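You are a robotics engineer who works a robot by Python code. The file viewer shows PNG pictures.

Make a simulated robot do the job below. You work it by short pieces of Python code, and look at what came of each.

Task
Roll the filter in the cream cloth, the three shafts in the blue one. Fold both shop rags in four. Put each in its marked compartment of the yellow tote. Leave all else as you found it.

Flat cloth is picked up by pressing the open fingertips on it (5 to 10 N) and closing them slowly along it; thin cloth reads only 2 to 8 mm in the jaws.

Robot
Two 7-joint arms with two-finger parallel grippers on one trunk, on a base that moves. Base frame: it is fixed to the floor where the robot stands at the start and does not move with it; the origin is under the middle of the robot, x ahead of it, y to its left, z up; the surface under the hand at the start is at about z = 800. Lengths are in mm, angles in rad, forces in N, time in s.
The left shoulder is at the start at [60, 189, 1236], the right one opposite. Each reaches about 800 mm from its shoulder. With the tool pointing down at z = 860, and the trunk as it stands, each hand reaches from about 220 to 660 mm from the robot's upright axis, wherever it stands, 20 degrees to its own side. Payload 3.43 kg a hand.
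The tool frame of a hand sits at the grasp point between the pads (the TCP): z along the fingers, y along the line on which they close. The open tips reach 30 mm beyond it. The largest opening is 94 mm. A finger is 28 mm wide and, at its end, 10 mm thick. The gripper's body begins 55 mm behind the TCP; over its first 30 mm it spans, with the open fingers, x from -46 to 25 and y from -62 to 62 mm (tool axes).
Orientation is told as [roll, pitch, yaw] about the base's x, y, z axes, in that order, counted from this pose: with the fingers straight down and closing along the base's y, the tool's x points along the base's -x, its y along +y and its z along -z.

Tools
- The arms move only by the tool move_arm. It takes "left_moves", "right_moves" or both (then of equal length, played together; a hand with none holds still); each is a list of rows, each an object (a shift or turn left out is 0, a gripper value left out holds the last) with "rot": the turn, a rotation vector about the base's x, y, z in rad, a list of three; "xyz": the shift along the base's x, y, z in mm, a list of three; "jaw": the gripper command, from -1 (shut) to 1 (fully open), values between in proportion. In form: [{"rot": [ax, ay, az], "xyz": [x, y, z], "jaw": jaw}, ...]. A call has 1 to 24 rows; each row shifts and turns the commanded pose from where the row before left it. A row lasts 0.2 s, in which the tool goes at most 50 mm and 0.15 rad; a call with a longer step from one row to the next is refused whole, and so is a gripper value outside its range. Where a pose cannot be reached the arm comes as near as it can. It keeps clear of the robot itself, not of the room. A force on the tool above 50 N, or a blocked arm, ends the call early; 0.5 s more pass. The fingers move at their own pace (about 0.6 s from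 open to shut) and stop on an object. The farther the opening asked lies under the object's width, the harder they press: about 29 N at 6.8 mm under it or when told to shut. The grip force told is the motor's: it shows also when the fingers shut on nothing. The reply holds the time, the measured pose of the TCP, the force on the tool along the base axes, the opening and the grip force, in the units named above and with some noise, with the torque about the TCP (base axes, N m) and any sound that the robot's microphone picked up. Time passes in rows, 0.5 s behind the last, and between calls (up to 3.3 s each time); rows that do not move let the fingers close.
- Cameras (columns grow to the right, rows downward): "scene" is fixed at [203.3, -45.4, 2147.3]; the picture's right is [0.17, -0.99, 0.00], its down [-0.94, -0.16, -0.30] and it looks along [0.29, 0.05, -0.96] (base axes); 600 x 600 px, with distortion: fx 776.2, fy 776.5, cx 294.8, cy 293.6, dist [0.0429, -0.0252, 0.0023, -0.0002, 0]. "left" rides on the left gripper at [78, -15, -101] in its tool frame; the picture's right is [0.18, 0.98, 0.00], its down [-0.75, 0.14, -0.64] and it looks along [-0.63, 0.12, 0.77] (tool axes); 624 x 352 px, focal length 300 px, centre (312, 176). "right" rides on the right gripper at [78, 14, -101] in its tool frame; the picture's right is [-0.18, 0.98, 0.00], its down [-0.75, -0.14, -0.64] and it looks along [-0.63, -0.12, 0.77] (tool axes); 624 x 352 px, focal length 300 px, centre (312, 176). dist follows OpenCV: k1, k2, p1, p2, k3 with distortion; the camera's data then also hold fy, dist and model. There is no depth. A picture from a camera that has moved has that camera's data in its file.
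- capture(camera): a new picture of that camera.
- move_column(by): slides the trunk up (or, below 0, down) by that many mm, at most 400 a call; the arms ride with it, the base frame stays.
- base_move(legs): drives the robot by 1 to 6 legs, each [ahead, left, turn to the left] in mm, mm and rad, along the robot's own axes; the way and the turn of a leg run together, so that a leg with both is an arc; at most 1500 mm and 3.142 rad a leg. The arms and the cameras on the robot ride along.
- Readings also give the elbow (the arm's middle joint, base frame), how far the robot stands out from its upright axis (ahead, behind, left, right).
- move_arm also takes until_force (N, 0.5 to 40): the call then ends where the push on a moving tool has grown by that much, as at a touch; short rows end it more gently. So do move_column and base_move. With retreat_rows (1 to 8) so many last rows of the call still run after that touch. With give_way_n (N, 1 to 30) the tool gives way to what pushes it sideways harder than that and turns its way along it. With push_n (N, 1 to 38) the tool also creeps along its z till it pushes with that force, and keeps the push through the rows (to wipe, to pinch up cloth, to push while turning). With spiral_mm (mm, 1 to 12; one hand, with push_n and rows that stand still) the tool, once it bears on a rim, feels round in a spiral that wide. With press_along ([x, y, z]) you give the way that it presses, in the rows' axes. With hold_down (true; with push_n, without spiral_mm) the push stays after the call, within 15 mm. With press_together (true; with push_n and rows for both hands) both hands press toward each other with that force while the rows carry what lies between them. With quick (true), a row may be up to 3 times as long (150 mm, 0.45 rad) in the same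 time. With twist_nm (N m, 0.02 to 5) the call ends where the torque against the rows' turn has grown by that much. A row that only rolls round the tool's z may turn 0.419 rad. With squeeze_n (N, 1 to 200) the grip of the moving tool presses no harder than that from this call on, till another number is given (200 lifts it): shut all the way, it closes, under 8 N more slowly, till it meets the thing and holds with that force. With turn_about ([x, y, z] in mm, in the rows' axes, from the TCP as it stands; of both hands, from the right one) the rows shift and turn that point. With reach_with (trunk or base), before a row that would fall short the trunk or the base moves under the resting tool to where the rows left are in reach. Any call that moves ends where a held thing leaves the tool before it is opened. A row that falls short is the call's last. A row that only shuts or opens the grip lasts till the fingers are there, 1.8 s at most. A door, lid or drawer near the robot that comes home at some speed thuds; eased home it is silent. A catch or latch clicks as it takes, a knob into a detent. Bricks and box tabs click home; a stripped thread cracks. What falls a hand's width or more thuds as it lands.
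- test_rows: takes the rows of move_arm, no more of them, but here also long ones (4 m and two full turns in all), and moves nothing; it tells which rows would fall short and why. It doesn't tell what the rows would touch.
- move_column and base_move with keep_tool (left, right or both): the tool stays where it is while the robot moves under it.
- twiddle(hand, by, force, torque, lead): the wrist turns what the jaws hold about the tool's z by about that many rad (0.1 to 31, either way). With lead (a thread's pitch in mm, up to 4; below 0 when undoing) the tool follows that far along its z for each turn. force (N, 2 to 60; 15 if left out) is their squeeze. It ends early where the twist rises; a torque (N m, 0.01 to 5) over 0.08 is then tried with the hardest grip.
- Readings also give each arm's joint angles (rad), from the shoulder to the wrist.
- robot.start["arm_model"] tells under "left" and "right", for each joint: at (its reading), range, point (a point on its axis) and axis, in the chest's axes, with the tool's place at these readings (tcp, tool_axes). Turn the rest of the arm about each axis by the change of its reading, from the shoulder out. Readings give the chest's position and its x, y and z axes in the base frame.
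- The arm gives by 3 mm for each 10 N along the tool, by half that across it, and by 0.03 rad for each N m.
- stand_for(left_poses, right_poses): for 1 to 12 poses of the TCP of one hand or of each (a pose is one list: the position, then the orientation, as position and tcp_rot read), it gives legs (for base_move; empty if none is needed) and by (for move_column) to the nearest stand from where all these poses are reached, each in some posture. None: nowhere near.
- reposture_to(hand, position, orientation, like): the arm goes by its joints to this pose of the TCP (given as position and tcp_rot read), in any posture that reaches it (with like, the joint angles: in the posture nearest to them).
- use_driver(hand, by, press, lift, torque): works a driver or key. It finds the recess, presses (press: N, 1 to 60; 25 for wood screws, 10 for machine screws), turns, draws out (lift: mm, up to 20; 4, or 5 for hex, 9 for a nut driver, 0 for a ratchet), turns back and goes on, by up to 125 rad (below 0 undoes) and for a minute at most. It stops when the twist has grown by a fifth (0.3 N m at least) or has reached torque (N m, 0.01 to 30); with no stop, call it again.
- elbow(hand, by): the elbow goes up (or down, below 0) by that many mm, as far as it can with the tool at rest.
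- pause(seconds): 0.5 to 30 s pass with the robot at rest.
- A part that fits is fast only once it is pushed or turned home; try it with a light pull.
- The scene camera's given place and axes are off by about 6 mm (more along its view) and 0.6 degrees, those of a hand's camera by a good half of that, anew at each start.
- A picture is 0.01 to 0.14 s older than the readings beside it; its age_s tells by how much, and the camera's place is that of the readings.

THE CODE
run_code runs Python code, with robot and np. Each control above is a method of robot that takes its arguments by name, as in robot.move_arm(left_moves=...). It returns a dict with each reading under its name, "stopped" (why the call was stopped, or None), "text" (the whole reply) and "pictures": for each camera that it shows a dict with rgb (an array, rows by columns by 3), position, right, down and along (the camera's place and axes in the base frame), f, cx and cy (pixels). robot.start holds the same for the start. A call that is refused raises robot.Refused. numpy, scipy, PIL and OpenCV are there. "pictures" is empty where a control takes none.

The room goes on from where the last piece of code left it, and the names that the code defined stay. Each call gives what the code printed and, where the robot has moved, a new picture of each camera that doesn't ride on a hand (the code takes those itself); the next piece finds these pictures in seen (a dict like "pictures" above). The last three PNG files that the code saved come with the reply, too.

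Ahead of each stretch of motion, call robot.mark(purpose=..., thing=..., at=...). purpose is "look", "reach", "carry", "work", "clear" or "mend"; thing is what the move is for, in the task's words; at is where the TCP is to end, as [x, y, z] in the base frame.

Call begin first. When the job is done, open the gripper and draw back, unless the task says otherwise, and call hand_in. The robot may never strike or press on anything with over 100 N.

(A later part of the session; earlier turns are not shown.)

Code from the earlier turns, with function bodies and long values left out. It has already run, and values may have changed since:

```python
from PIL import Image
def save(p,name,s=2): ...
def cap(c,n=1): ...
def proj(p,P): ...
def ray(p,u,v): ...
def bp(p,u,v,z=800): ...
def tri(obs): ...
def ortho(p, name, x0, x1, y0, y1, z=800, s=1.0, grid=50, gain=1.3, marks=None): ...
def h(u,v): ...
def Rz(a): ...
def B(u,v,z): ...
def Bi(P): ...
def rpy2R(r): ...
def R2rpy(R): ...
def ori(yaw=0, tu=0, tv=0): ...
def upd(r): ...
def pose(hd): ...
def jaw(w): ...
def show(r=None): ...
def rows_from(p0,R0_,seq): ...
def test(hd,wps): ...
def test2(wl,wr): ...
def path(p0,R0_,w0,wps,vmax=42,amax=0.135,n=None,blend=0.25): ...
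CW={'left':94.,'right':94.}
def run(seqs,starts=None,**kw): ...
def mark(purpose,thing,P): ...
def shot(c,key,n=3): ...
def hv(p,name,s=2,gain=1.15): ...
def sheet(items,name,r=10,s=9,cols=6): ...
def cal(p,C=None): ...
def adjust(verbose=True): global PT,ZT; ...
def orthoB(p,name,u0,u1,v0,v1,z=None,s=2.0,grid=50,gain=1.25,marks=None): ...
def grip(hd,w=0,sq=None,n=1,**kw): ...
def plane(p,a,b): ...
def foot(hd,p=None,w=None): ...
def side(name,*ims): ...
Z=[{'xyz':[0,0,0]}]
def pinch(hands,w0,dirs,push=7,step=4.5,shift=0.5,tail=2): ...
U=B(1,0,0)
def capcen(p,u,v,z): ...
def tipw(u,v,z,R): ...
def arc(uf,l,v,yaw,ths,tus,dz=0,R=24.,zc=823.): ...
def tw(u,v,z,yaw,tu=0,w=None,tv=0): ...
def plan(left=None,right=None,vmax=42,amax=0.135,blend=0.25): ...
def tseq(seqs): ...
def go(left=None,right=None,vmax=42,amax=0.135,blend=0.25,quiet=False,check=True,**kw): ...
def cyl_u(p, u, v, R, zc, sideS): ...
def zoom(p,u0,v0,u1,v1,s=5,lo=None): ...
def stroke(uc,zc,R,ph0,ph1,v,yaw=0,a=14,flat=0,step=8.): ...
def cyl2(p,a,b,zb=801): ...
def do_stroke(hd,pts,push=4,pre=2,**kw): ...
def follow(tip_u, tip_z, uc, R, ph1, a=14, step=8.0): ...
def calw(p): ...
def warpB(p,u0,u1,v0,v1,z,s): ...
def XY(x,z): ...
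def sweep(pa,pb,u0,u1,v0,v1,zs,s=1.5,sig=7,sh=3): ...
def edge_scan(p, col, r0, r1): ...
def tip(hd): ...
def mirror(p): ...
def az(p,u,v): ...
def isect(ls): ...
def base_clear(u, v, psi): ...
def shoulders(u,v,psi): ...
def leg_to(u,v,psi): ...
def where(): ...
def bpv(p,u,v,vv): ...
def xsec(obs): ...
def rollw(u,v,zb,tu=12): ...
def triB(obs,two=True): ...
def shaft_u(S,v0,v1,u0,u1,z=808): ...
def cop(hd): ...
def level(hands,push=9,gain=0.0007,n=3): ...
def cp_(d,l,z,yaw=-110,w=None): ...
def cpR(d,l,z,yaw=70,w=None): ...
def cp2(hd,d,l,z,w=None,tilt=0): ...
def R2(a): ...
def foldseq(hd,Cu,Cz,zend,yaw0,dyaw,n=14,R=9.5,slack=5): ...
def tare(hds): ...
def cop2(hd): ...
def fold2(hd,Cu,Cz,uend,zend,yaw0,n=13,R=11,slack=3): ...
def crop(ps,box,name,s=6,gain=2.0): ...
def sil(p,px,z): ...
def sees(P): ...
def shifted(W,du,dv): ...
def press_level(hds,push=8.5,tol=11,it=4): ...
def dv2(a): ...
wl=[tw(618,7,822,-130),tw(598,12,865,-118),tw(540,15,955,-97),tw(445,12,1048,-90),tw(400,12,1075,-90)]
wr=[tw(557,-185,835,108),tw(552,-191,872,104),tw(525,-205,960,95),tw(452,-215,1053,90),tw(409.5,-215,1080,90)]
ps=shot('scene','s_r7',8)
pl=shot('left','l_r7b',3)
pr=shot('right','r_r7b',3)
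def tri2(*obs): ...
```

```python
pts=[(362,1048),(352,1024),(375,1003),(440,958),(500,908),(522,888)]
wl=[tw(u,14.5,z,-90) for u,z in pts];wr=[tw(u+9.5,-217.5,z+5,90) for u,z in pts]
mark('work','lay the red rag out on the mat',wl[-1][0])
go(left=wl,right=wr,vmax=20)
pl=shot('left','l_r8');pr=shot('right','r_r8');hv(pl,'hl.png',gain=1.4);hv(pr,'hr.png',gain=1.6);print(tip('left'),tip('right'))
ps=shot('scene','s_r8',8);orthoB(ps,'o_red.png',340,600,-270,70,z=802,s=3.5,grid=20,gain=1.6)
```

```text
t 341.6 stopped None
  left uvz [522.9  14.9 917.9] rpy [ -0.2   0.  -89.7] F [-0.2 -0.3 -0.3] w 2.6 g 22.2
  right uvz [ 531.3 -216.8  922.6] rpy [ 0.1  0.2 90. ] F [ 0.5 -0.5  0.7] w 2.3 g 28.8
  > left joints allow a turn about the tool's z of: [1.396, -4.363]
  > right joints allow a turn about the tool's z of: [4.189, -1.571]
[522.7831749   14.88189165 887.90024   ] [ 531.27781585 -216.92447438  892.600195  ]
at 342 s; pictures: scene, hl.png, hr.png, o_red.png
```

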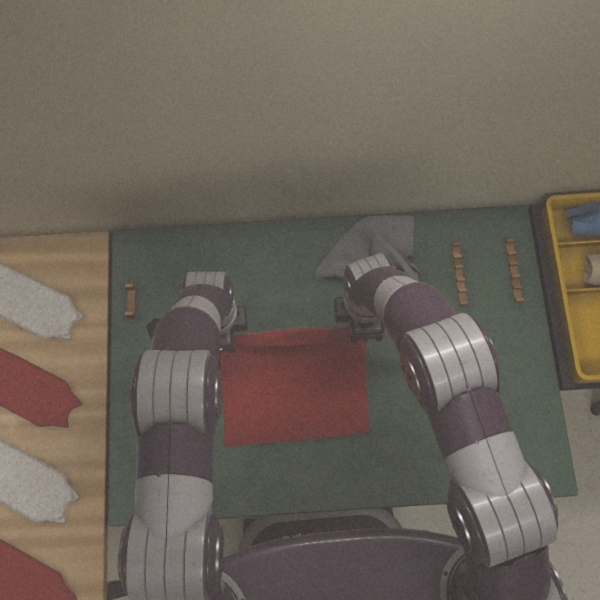

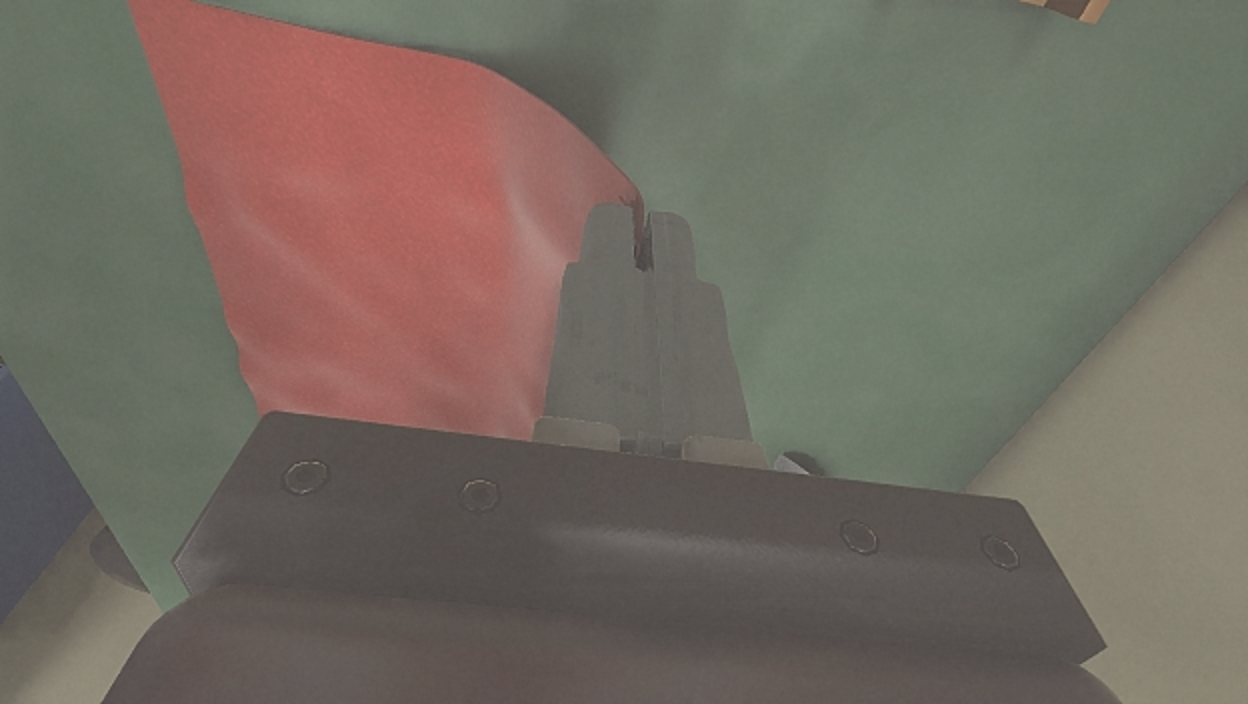

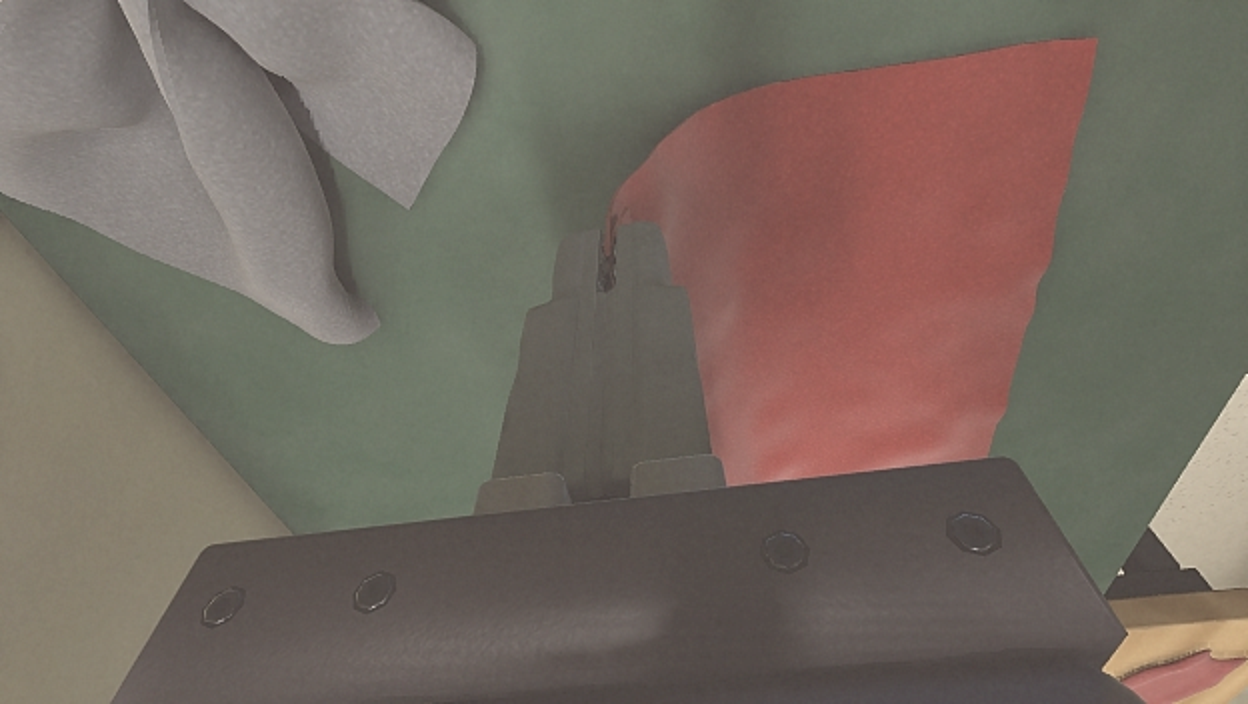

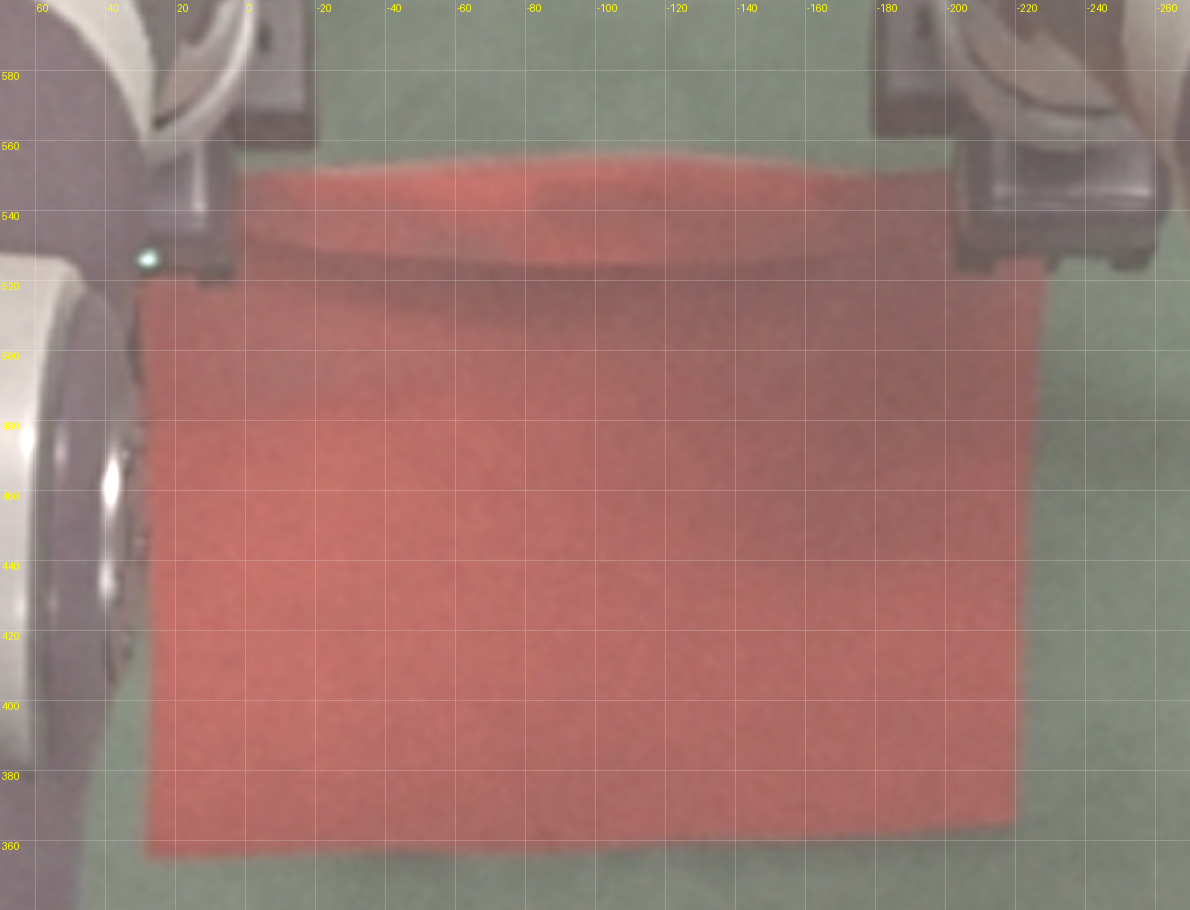

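```python
print('R corner',capcen(pr,1097,38,804),'edge',capcen(pr,1052,250,804),'side',capcen(pr,850,72,804))
print('L near edge',capcen(pl,131,2,799),capcen(pl,185,190,799),'side',capcen(pl,200,2,799),capcen(pl,400,47,799))
orthoB(pl,'o_l.png',340,540,-120,60,z=799,s=4,grid=10,gain=1.4)
```

```text
R corner [ 373.6 -224.4  804. ] edge [ 367.7 -144.6  804. ] side [ 451.9 -228.   804. ]
L near edge [356.6  24.  799. ] [355.9 -41.9 799. ] side [378.6  28.3 799. ] [441.3  27.  799. ]
at 342 s; pictures: o_l.png
```

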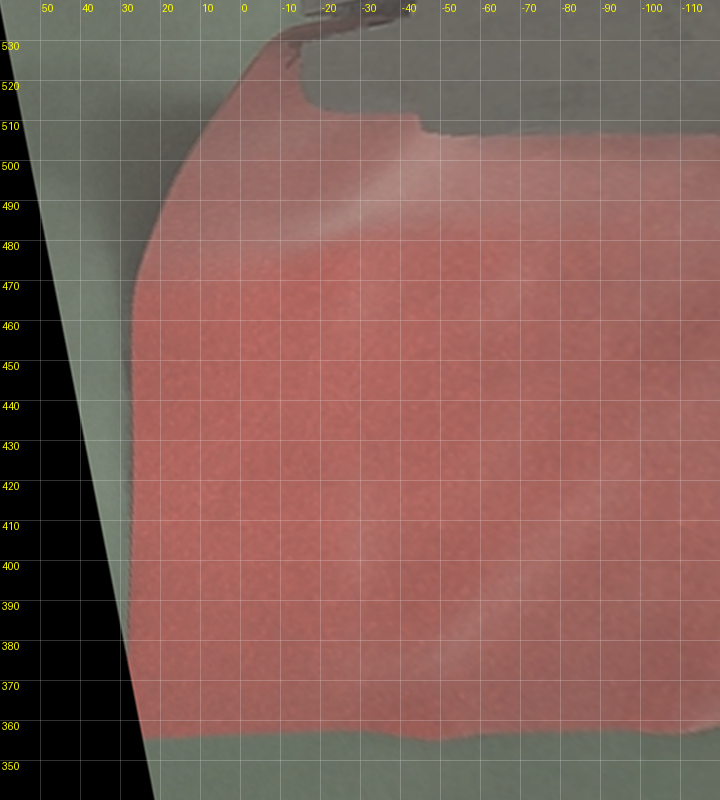

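```python
arc=[(138,79),(110,71),(80,57),(55,40),(38,23),(34,14)]
wl=[tw(356+x+(4 if x>100 else 0),14.9+3.6*min(1,(160-x)/80),798+z,-89.3) for x,z in arc];wr=[tw(373.6+x,-217+3.5*min(1,(160-x)/80),803+z,90+3*min(1,(160-x)/80)) for x,z in arc]
mark('work','fold the red rag in half',wl[-1][0])
go(left=wl,right=wr,vmax=18)
pl=shot('left','l_r9');pr=shot('right','r_r9');hv(pl,'hl.png',gain=1.4);hv(pr,'hr.png',gain=1.6);print(tip('left'),tip('right'))
ps=shot('scene','s_r9',8);orthoB(ps,'o_red.png',320,540,-270,70,z=802,s=3.5,grid=20,gain=1.6)
```

```text
t 344.0 stopped None
  left uvz [389.5  18.3 841.9] rpy [ -0.3  -0.1 -89.3] F [-0.  -0.1 -0.1] w 2.6 g 22.5
  right uvz [ 407.8 -213.8  847.4] rpy [-0.1 -0.4 92.7] F [ 0.3 -0.4  0.8] w 2.3 g 29.1
  > left joints allow a turn about the tool's z of: [4.363, -6.283]
  > right joints allow a turn about the tool's z of: [4.189, -1.745]
[389.38983636  18.26425584 811.90039   ] [ 407.80273125 -213.59334615  817.400795  ]
at 344 s; pictures: scene, hl.png, hr.png, o_red.png
```

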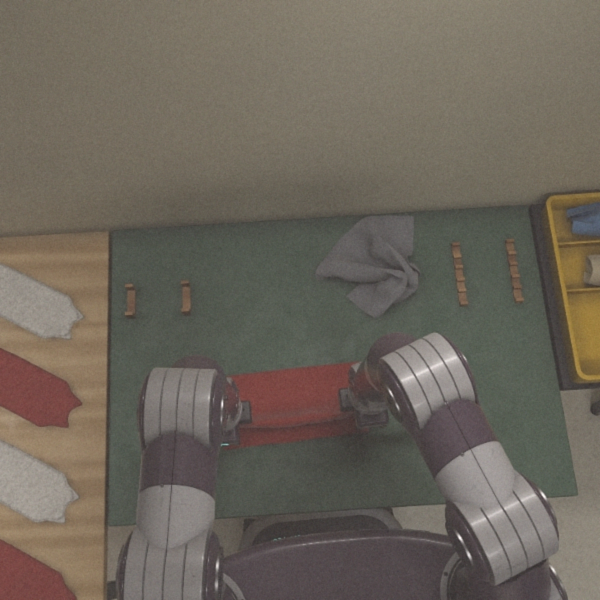

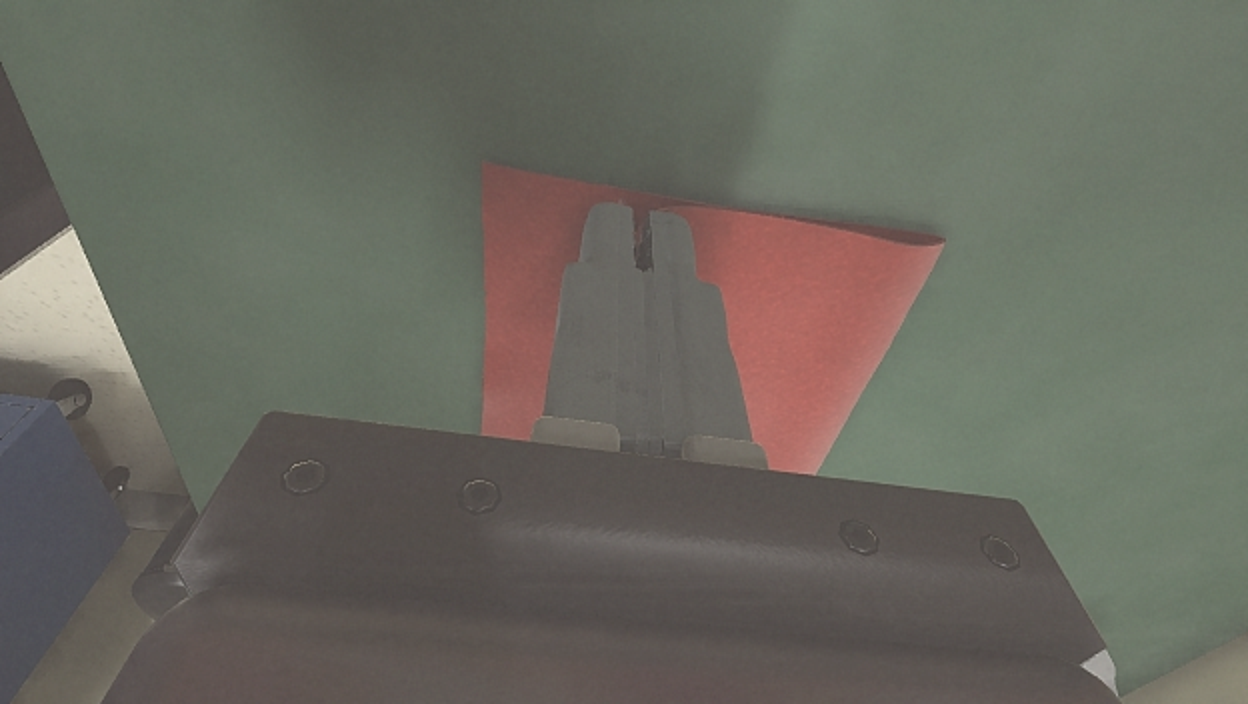

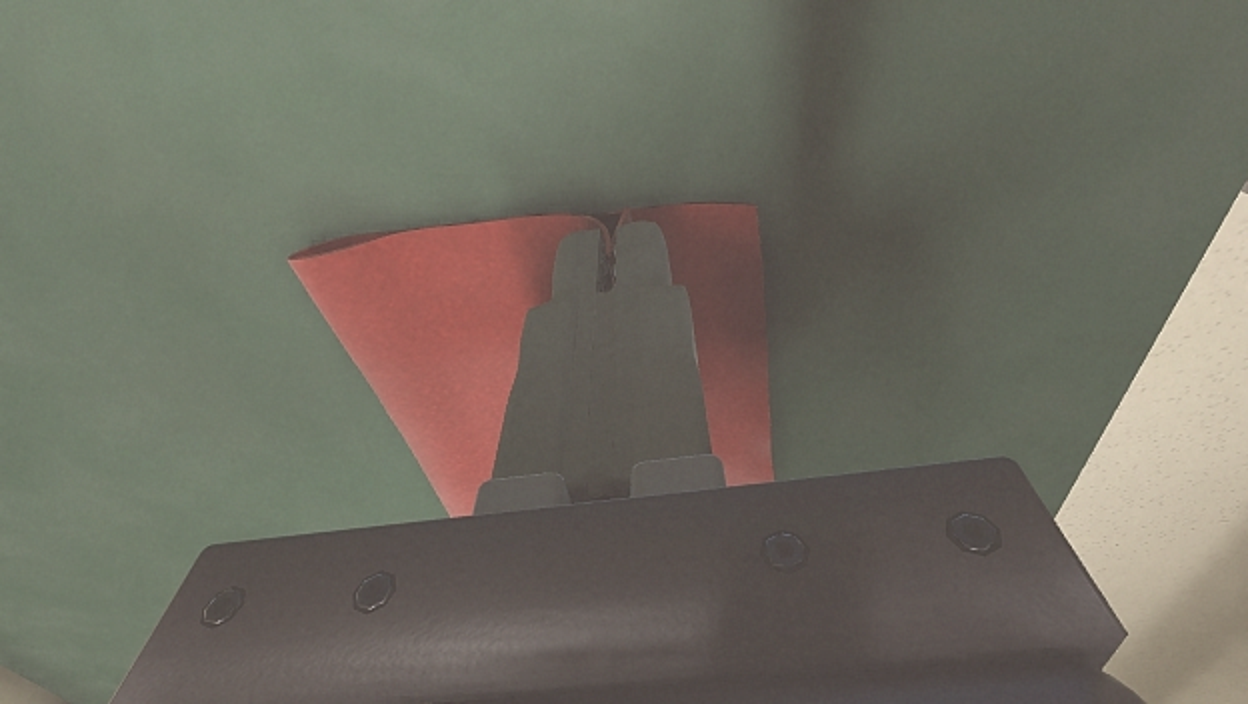

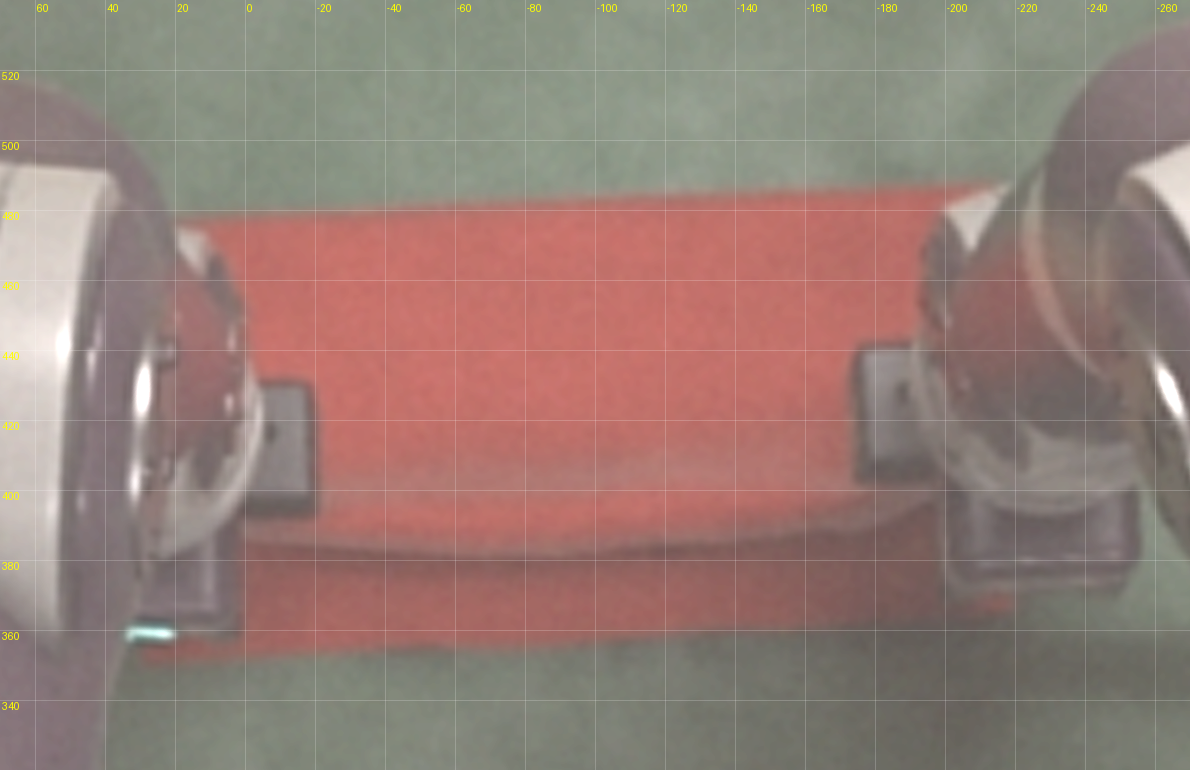

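```python
print('L corner',capcen(pl,483,161,799),'apex',capcen(pl,945,240,803),'side',capcen(pl,760,210,799))
print('R corner',capcen(pr,758,205,804),'apex',capcen(pr,288,259,808))
```

```text
L corner [349.7  30.3 799. ] apex [470.   34.8 803. ] side [421.1  31.4 799. ]
R corner [ 372.2 -221.2  804. ] apex [ 493.5 -223.6  808. ]
at 344 s; pictures: none, as the robot has not moved
```

```python
def unpinch(hands,w1,dirs,push=4,n=6):
    mv={}
    for hd in hands:
        d=np.asarray(dirs[hd],float)*(w1-3)*0.5/n
        mv[hd+'_moves']=[{'xyz':[float(a) for a in d],'jaw':jaw(3+(w1-3)*(i+1)/n)} for i in range(n)]+Z
        CW[hd]=w1
    r=upd(robot.move_arm(**mv,push_n=push));show(r);return r
tare(['left','right'])
sq={'left':[tw(387,19,808,-89.3,-0.6),tw(386,19.3,803,-89.3,-0.6),tw(386,19.3,799.5,-89.3,-0.6)],'right':[tw(407,-212.5,813,92.7,0.3),tw(407,-211.8,808.5,92.7,0.3),tw(407,-211.8,805,92.7,0.3)]}
run(sq);upd(robot.move_arm(left_moves=Z*3,right_moves=Z*3,push_n=4.5));print(cop2('left'),cop2('right'),tip('left'),tip('right'))
unpinch(['left','right'],28,{'left':-U,'right':-B(*dv2(2.7),0)},push=4.5)
pl=shot('left','l_r10');pr=shot('right','r_r10');hv(pl,'hl.png',gain=1.4);hv(pr,'hr.png',gain=1.6);print(tip('left'),tip('right'))
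```

```text
(-0.9, 4.9, 6.2) (-1.6, -26.0, 2.5) [387.03321999  19.76836564 800.00015   ] [ 406.58699146 -211.8807061   804.800795  ]
t 347.7 stopped None
  left uvz [375.5  19.8 830.1] rpy [ -0.3  -0.1 -89.5] F [ 1.1 -0.1  4. ] w 27.3 g 0.0
  right uvz [ 394.7 -212.2  833. ] rpy [-0.2  0.1 92.8] F [ 0.7 -1.3  4.2] w 27.6 g 0.2
  > left joints allow a turn about the tool's z of: [4.363, -6.283]
  > right joints allow a turn about the tool's z of: [4.189, -4.538]
[375.35500987  19.7705767  800.10039   ] [ 394.78597517 -212.2717905   803.0003    ]
at 348 s; pictures: scene, hl.png, hr.png
```

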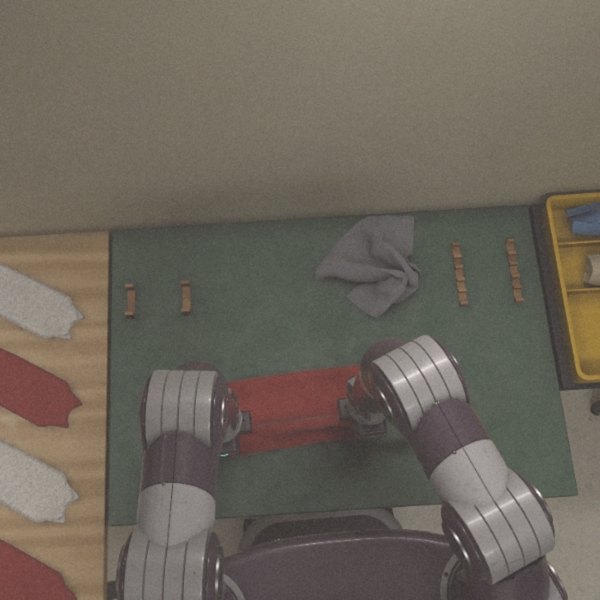

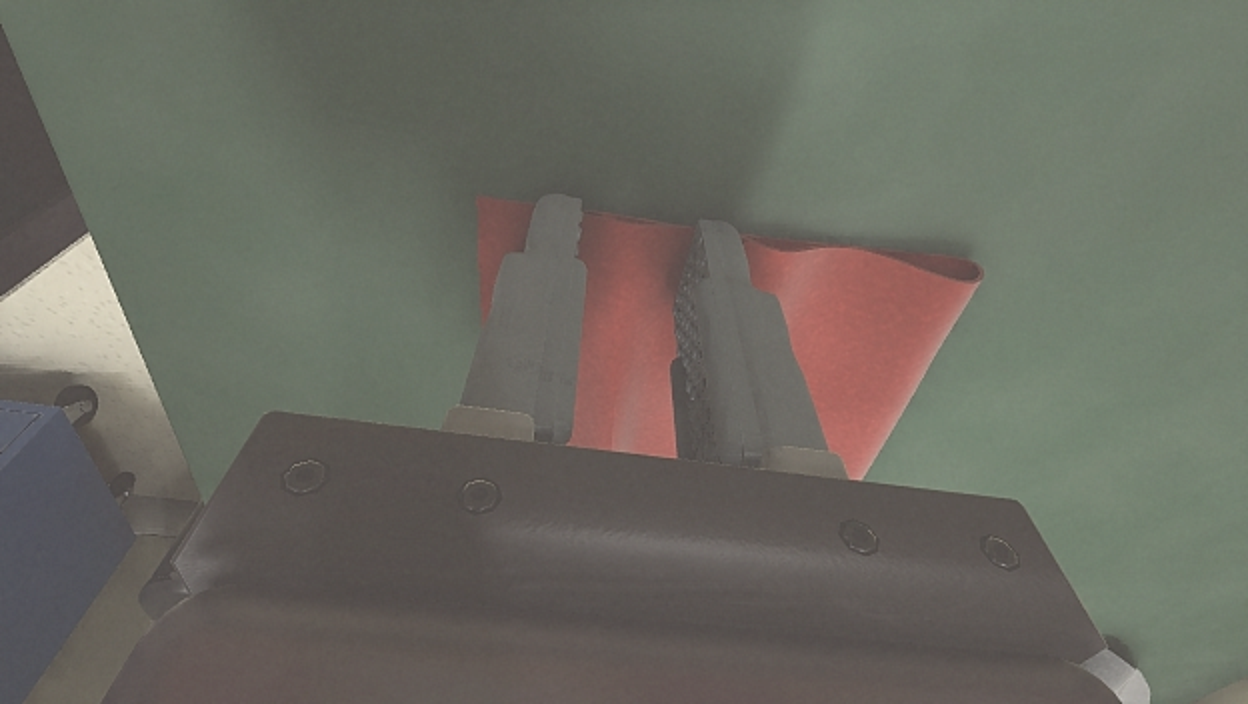

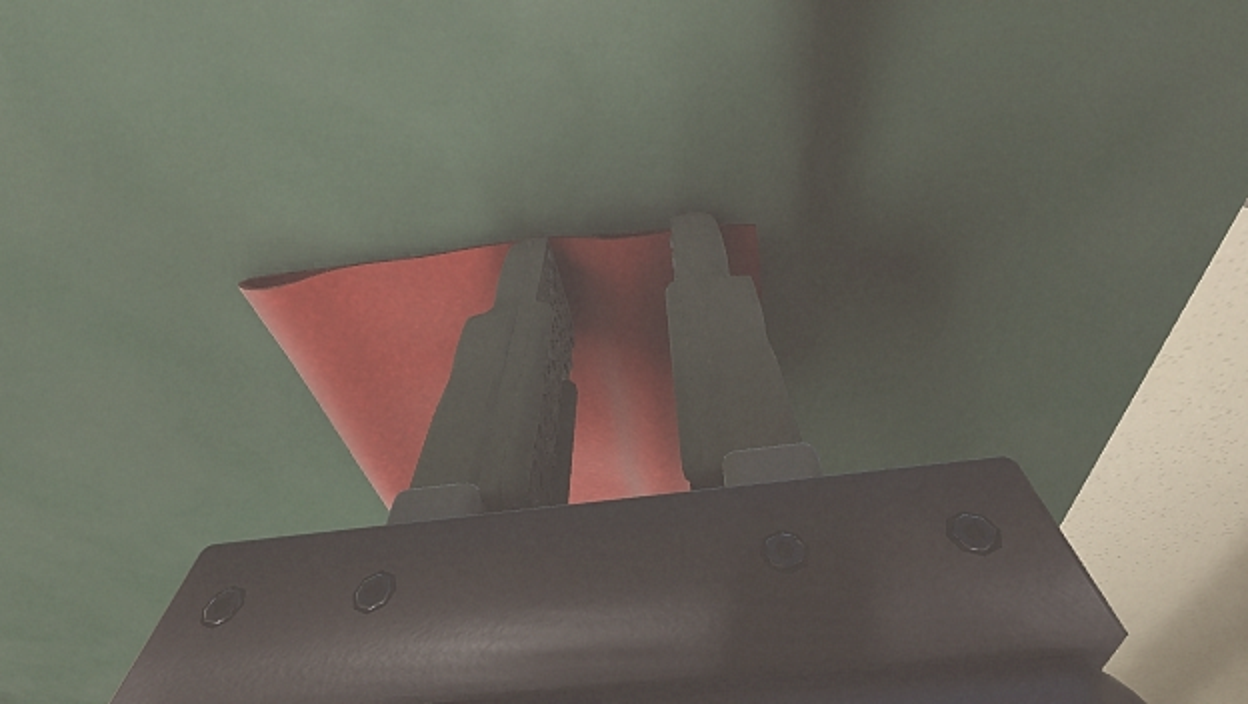

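```python
wl=[tw(376,22,825,-89.5),tw(420,50,870,-90),tw(590,85,905,-95,0,60)]
wr=[tw(395,-212,826,92),tw(405,-190,855,75),tw(420,-105,865,2.5,0,44)]
mark('reach','middle of the half-folded red rag',wr[-1][0])
go(left=wl,right=wr,vmax=36,amax=0.14)
pr=shot('right','r_r11');hv(pr,'hr.png',gain=1.6);print(tip('left'),tip('right'))
ps=shot('scene','s_r11',8);orthoB(ps,'o_red.png',320,540,-270,70,z=802,s=3.5,grid=20,gain=1.6)
orthoB(pr,'o_r.png',330,520,-250,50,z=805,s=4,grid=10,gain=1.7,marks=foot('right'))
```

```text
t 351.4 stopped None
  left uvz [587.8  84.5 933.4] rpy [ -0.2  -0.1 -94.9] F [-0.1 -0.1 -0.2] w 60.6 g 0.0
  right uvz [ 419.  -104.5  894. ] rpy [-0.1  0.2  2.7] F [ 0.4 -0.4  0.3] w 44.7 g 0.0
  > left joints allow a turn about the tool's z of: [1.222, -4.712]
  > right joints allow a turn about the tool's z of: [2.269, -3.491]
[587.65120953  84.4532967  903.4003    ] [ 418.86313469 -104.58555657  864.0003    ]
at 351 s; pictures: scene, hr.png, o_red.png, o_r.png
```

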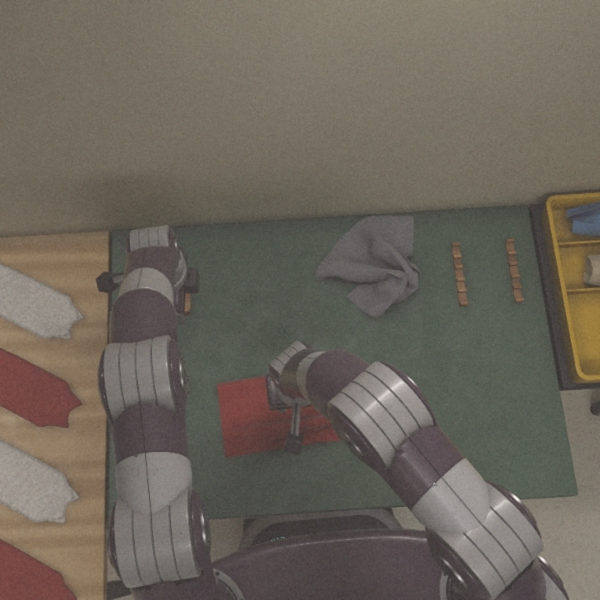

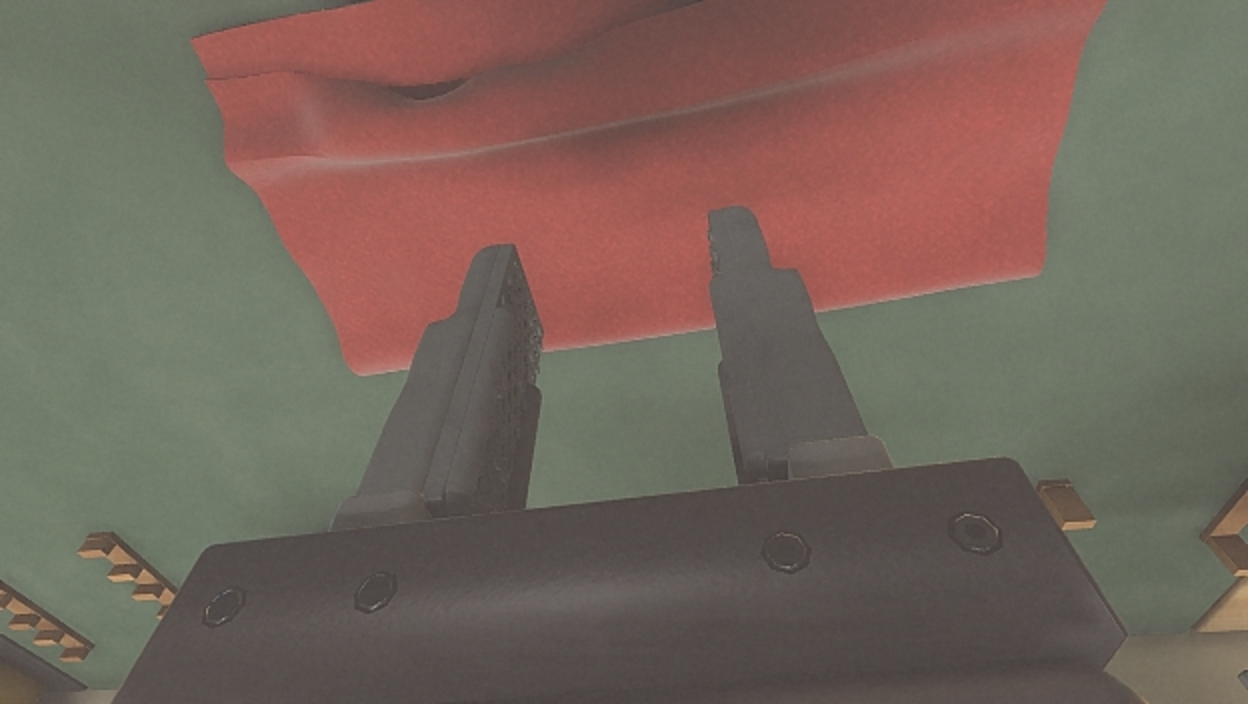

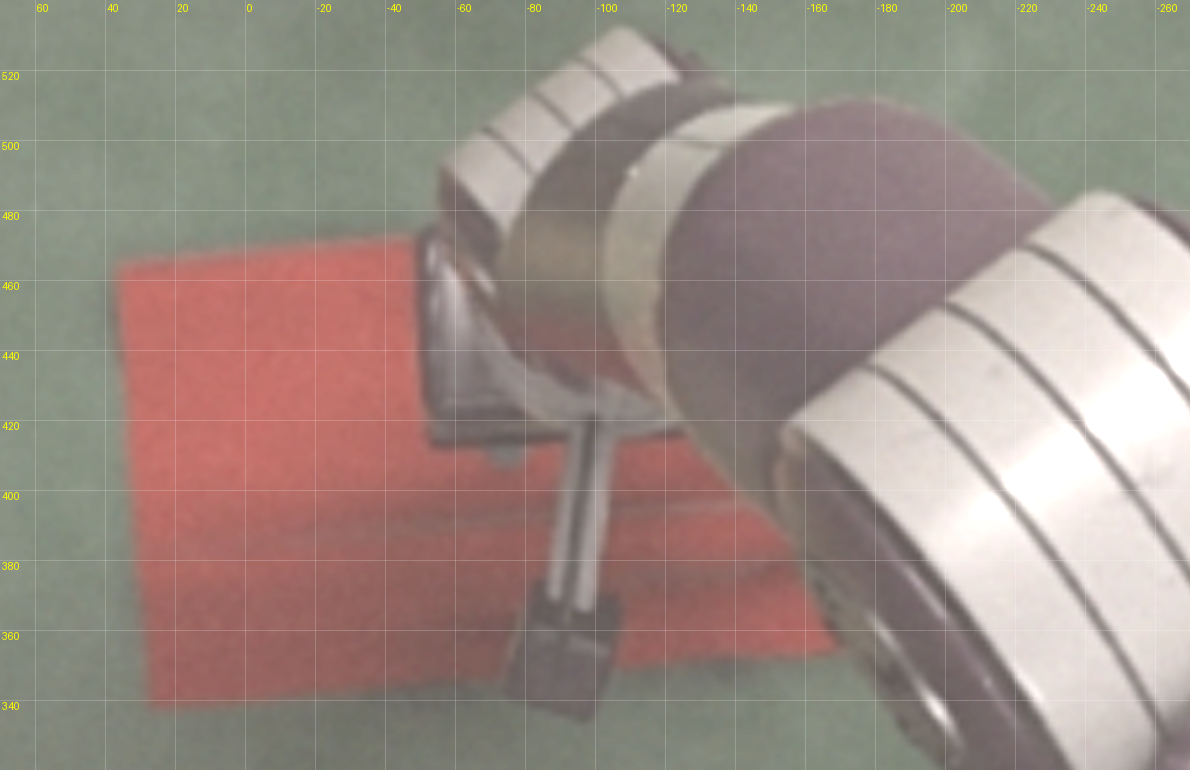

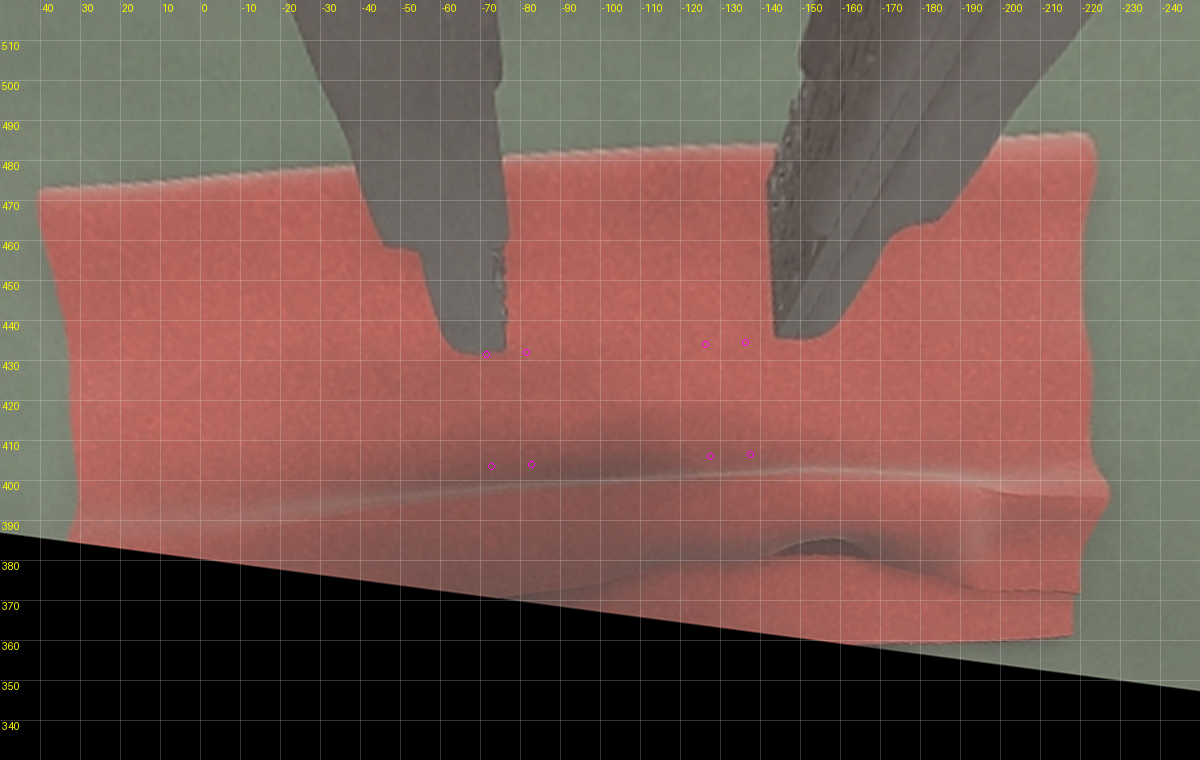

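```python
wr=[tw(421,-94.5,830,3,0.3,42,0.3),tw(421,-94.5,812,3,0.3,42,0.3)]
mark('reach','middle of the half-folded red rag',wr[-1][0])
go(right=wr,vmax=20,quiet=True);tare(['right'])
upd(robot.move_arm(right_moves=[{'xyz':[0,0,-5.5]}]))
ok=press_level(['right'],push=9.5)
if ok:
    d=B(*dv2(-87),0);mark('work','pinch the second crease into the red rag',pose('right')[0]+d*19)
    pinch(['right'],42,{'right':d},push=9.5)
pr=shot('right','r_r12');hv(pr,'hr.png',gain=1.6);print(tip('right'))
ps=shot('scene','s_r12',8);orthoB(ps,'o_red.png',320,540,-270,70,z=802,s=3.5,grid=20,gain=1.6)
```

```text
cop {'right': (2.5, -9.5, 10.9)} [[421.5, -94.0, 802.6]]
t 356.8 stopped None
  left uvz [588.1  84.7 933.9] rpy [ -0.1  -0.1 -94.9] F [-0.1  0.  -0.2] w 60.6 g 0.0
  right uvz [ 423.4 -113.4  832.9] rpy [ 0.5 -0.4  2.9] F [ 0.6  2.1 10.5] w 4.2 g 4.1
  > right joints allow a turn about the tool's z of: [2.443, -3.491]
[ 423.63284734 -113.11984852  802.90194996]
at 357 s; pictures: scene, hr.png, o_red.png
```

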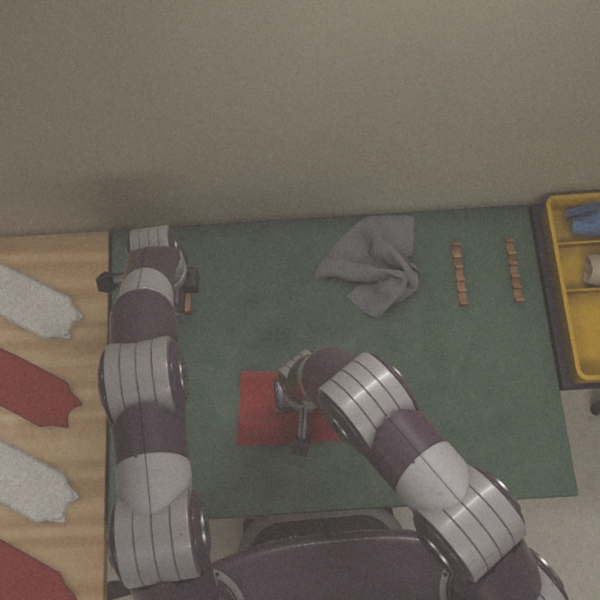

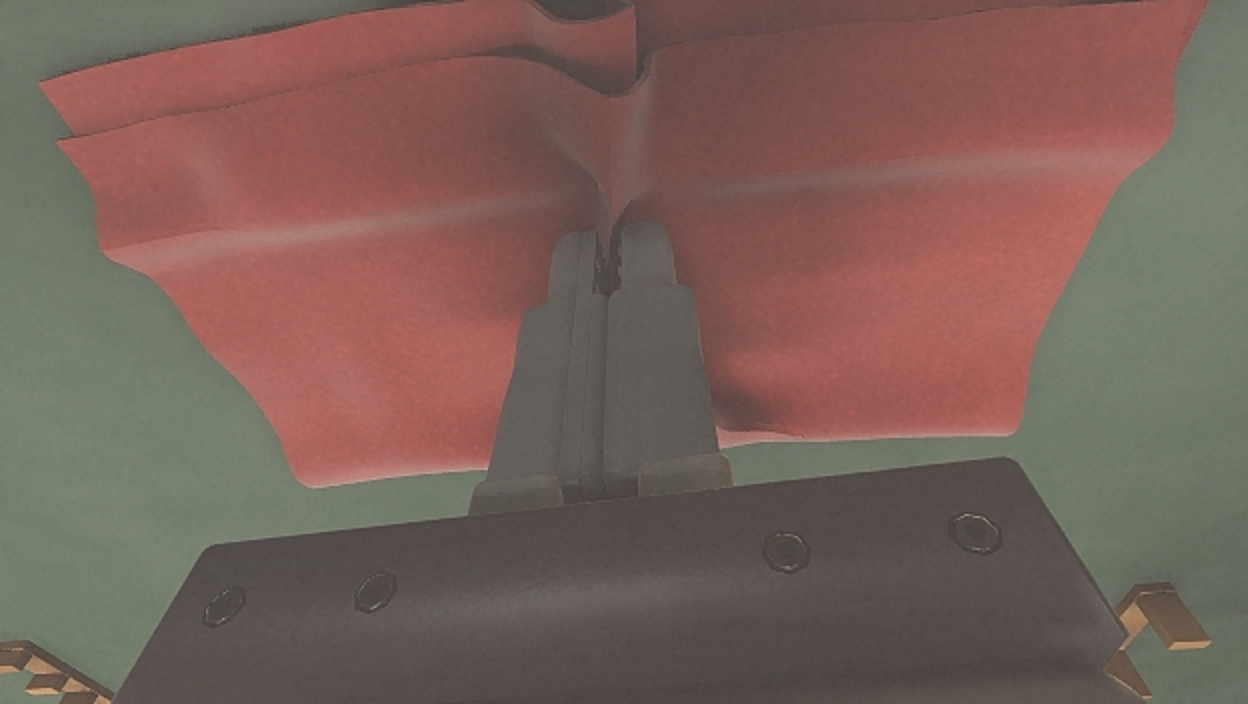

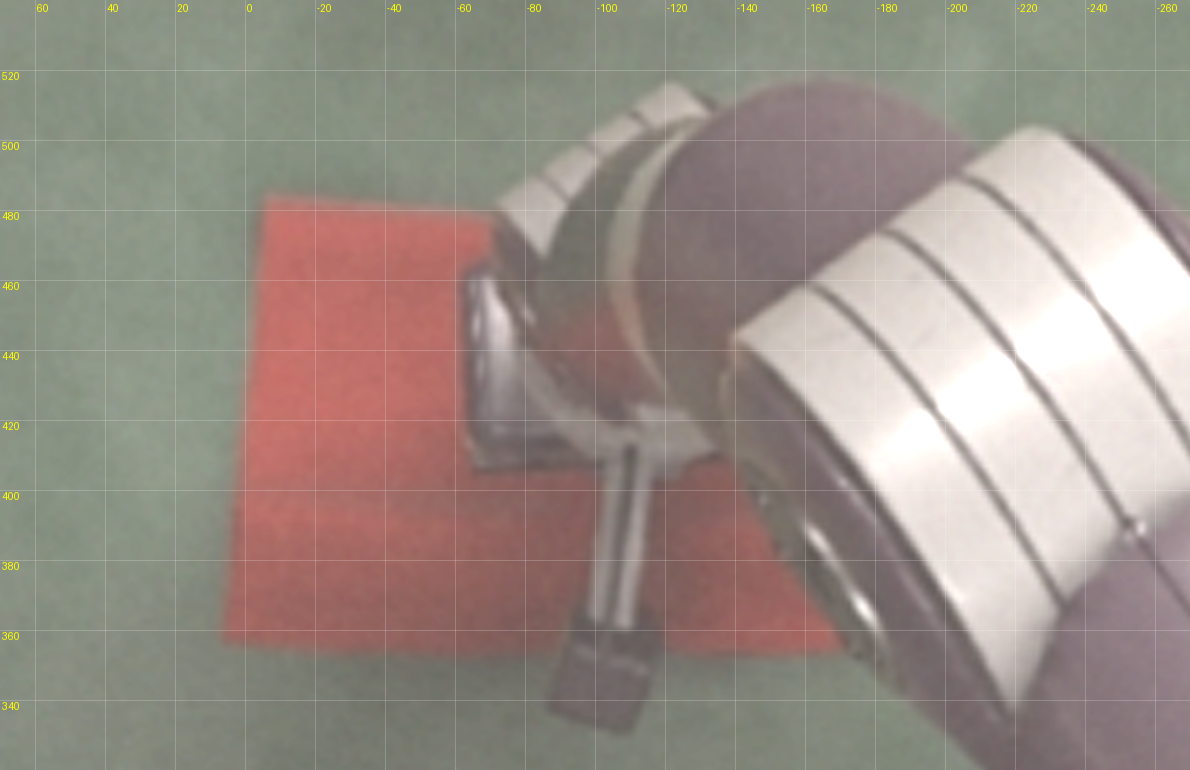

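```python
wr=[tw(424,-113,830,3),tw(426,-115,900,2),tw(440,-135,960,1),tw(470,-200,985,0)]
mark('work','lift the red rag by its second crease',wr[-1][0])
go(right=wr,vmax=26)
pr=shot('right','r_r13');hv(pr,'hr.png',gain=1.6);print(tip('right'))
pl=shot('left','l_r13');hv(pl,'hl.png',gain=1.4)
ps=shot('scene','s_r13',8);Image.fromarray(np.clip(ps['rgb'][290:450,260:440]*1.6,0,255).astype(np.uint8)).resize((1080,960),Image.BICUBIC).save('sc.png')
```

```text
t 359.5 stopped None
  left uvz [588.5  84.2 933.6] rpy [ -0.2  -0.1 -94.9] F [-0.3 -0.  -0.2] w 60.6 g 0.0
  right uvz [ 469.2 -201.2 1011.4] rpy [-0.5 -0.  -0. ] F [ 0.2 -0.1  0.4] w 2.6 g 28.9
  > right joints allow a turn about the tool's z of: [2.618, -3.316]
[ 469.15853418 -201.51425239  981.40121499]
at 361 s; pictures: scene, hr.png, hl.png, sc.png
```

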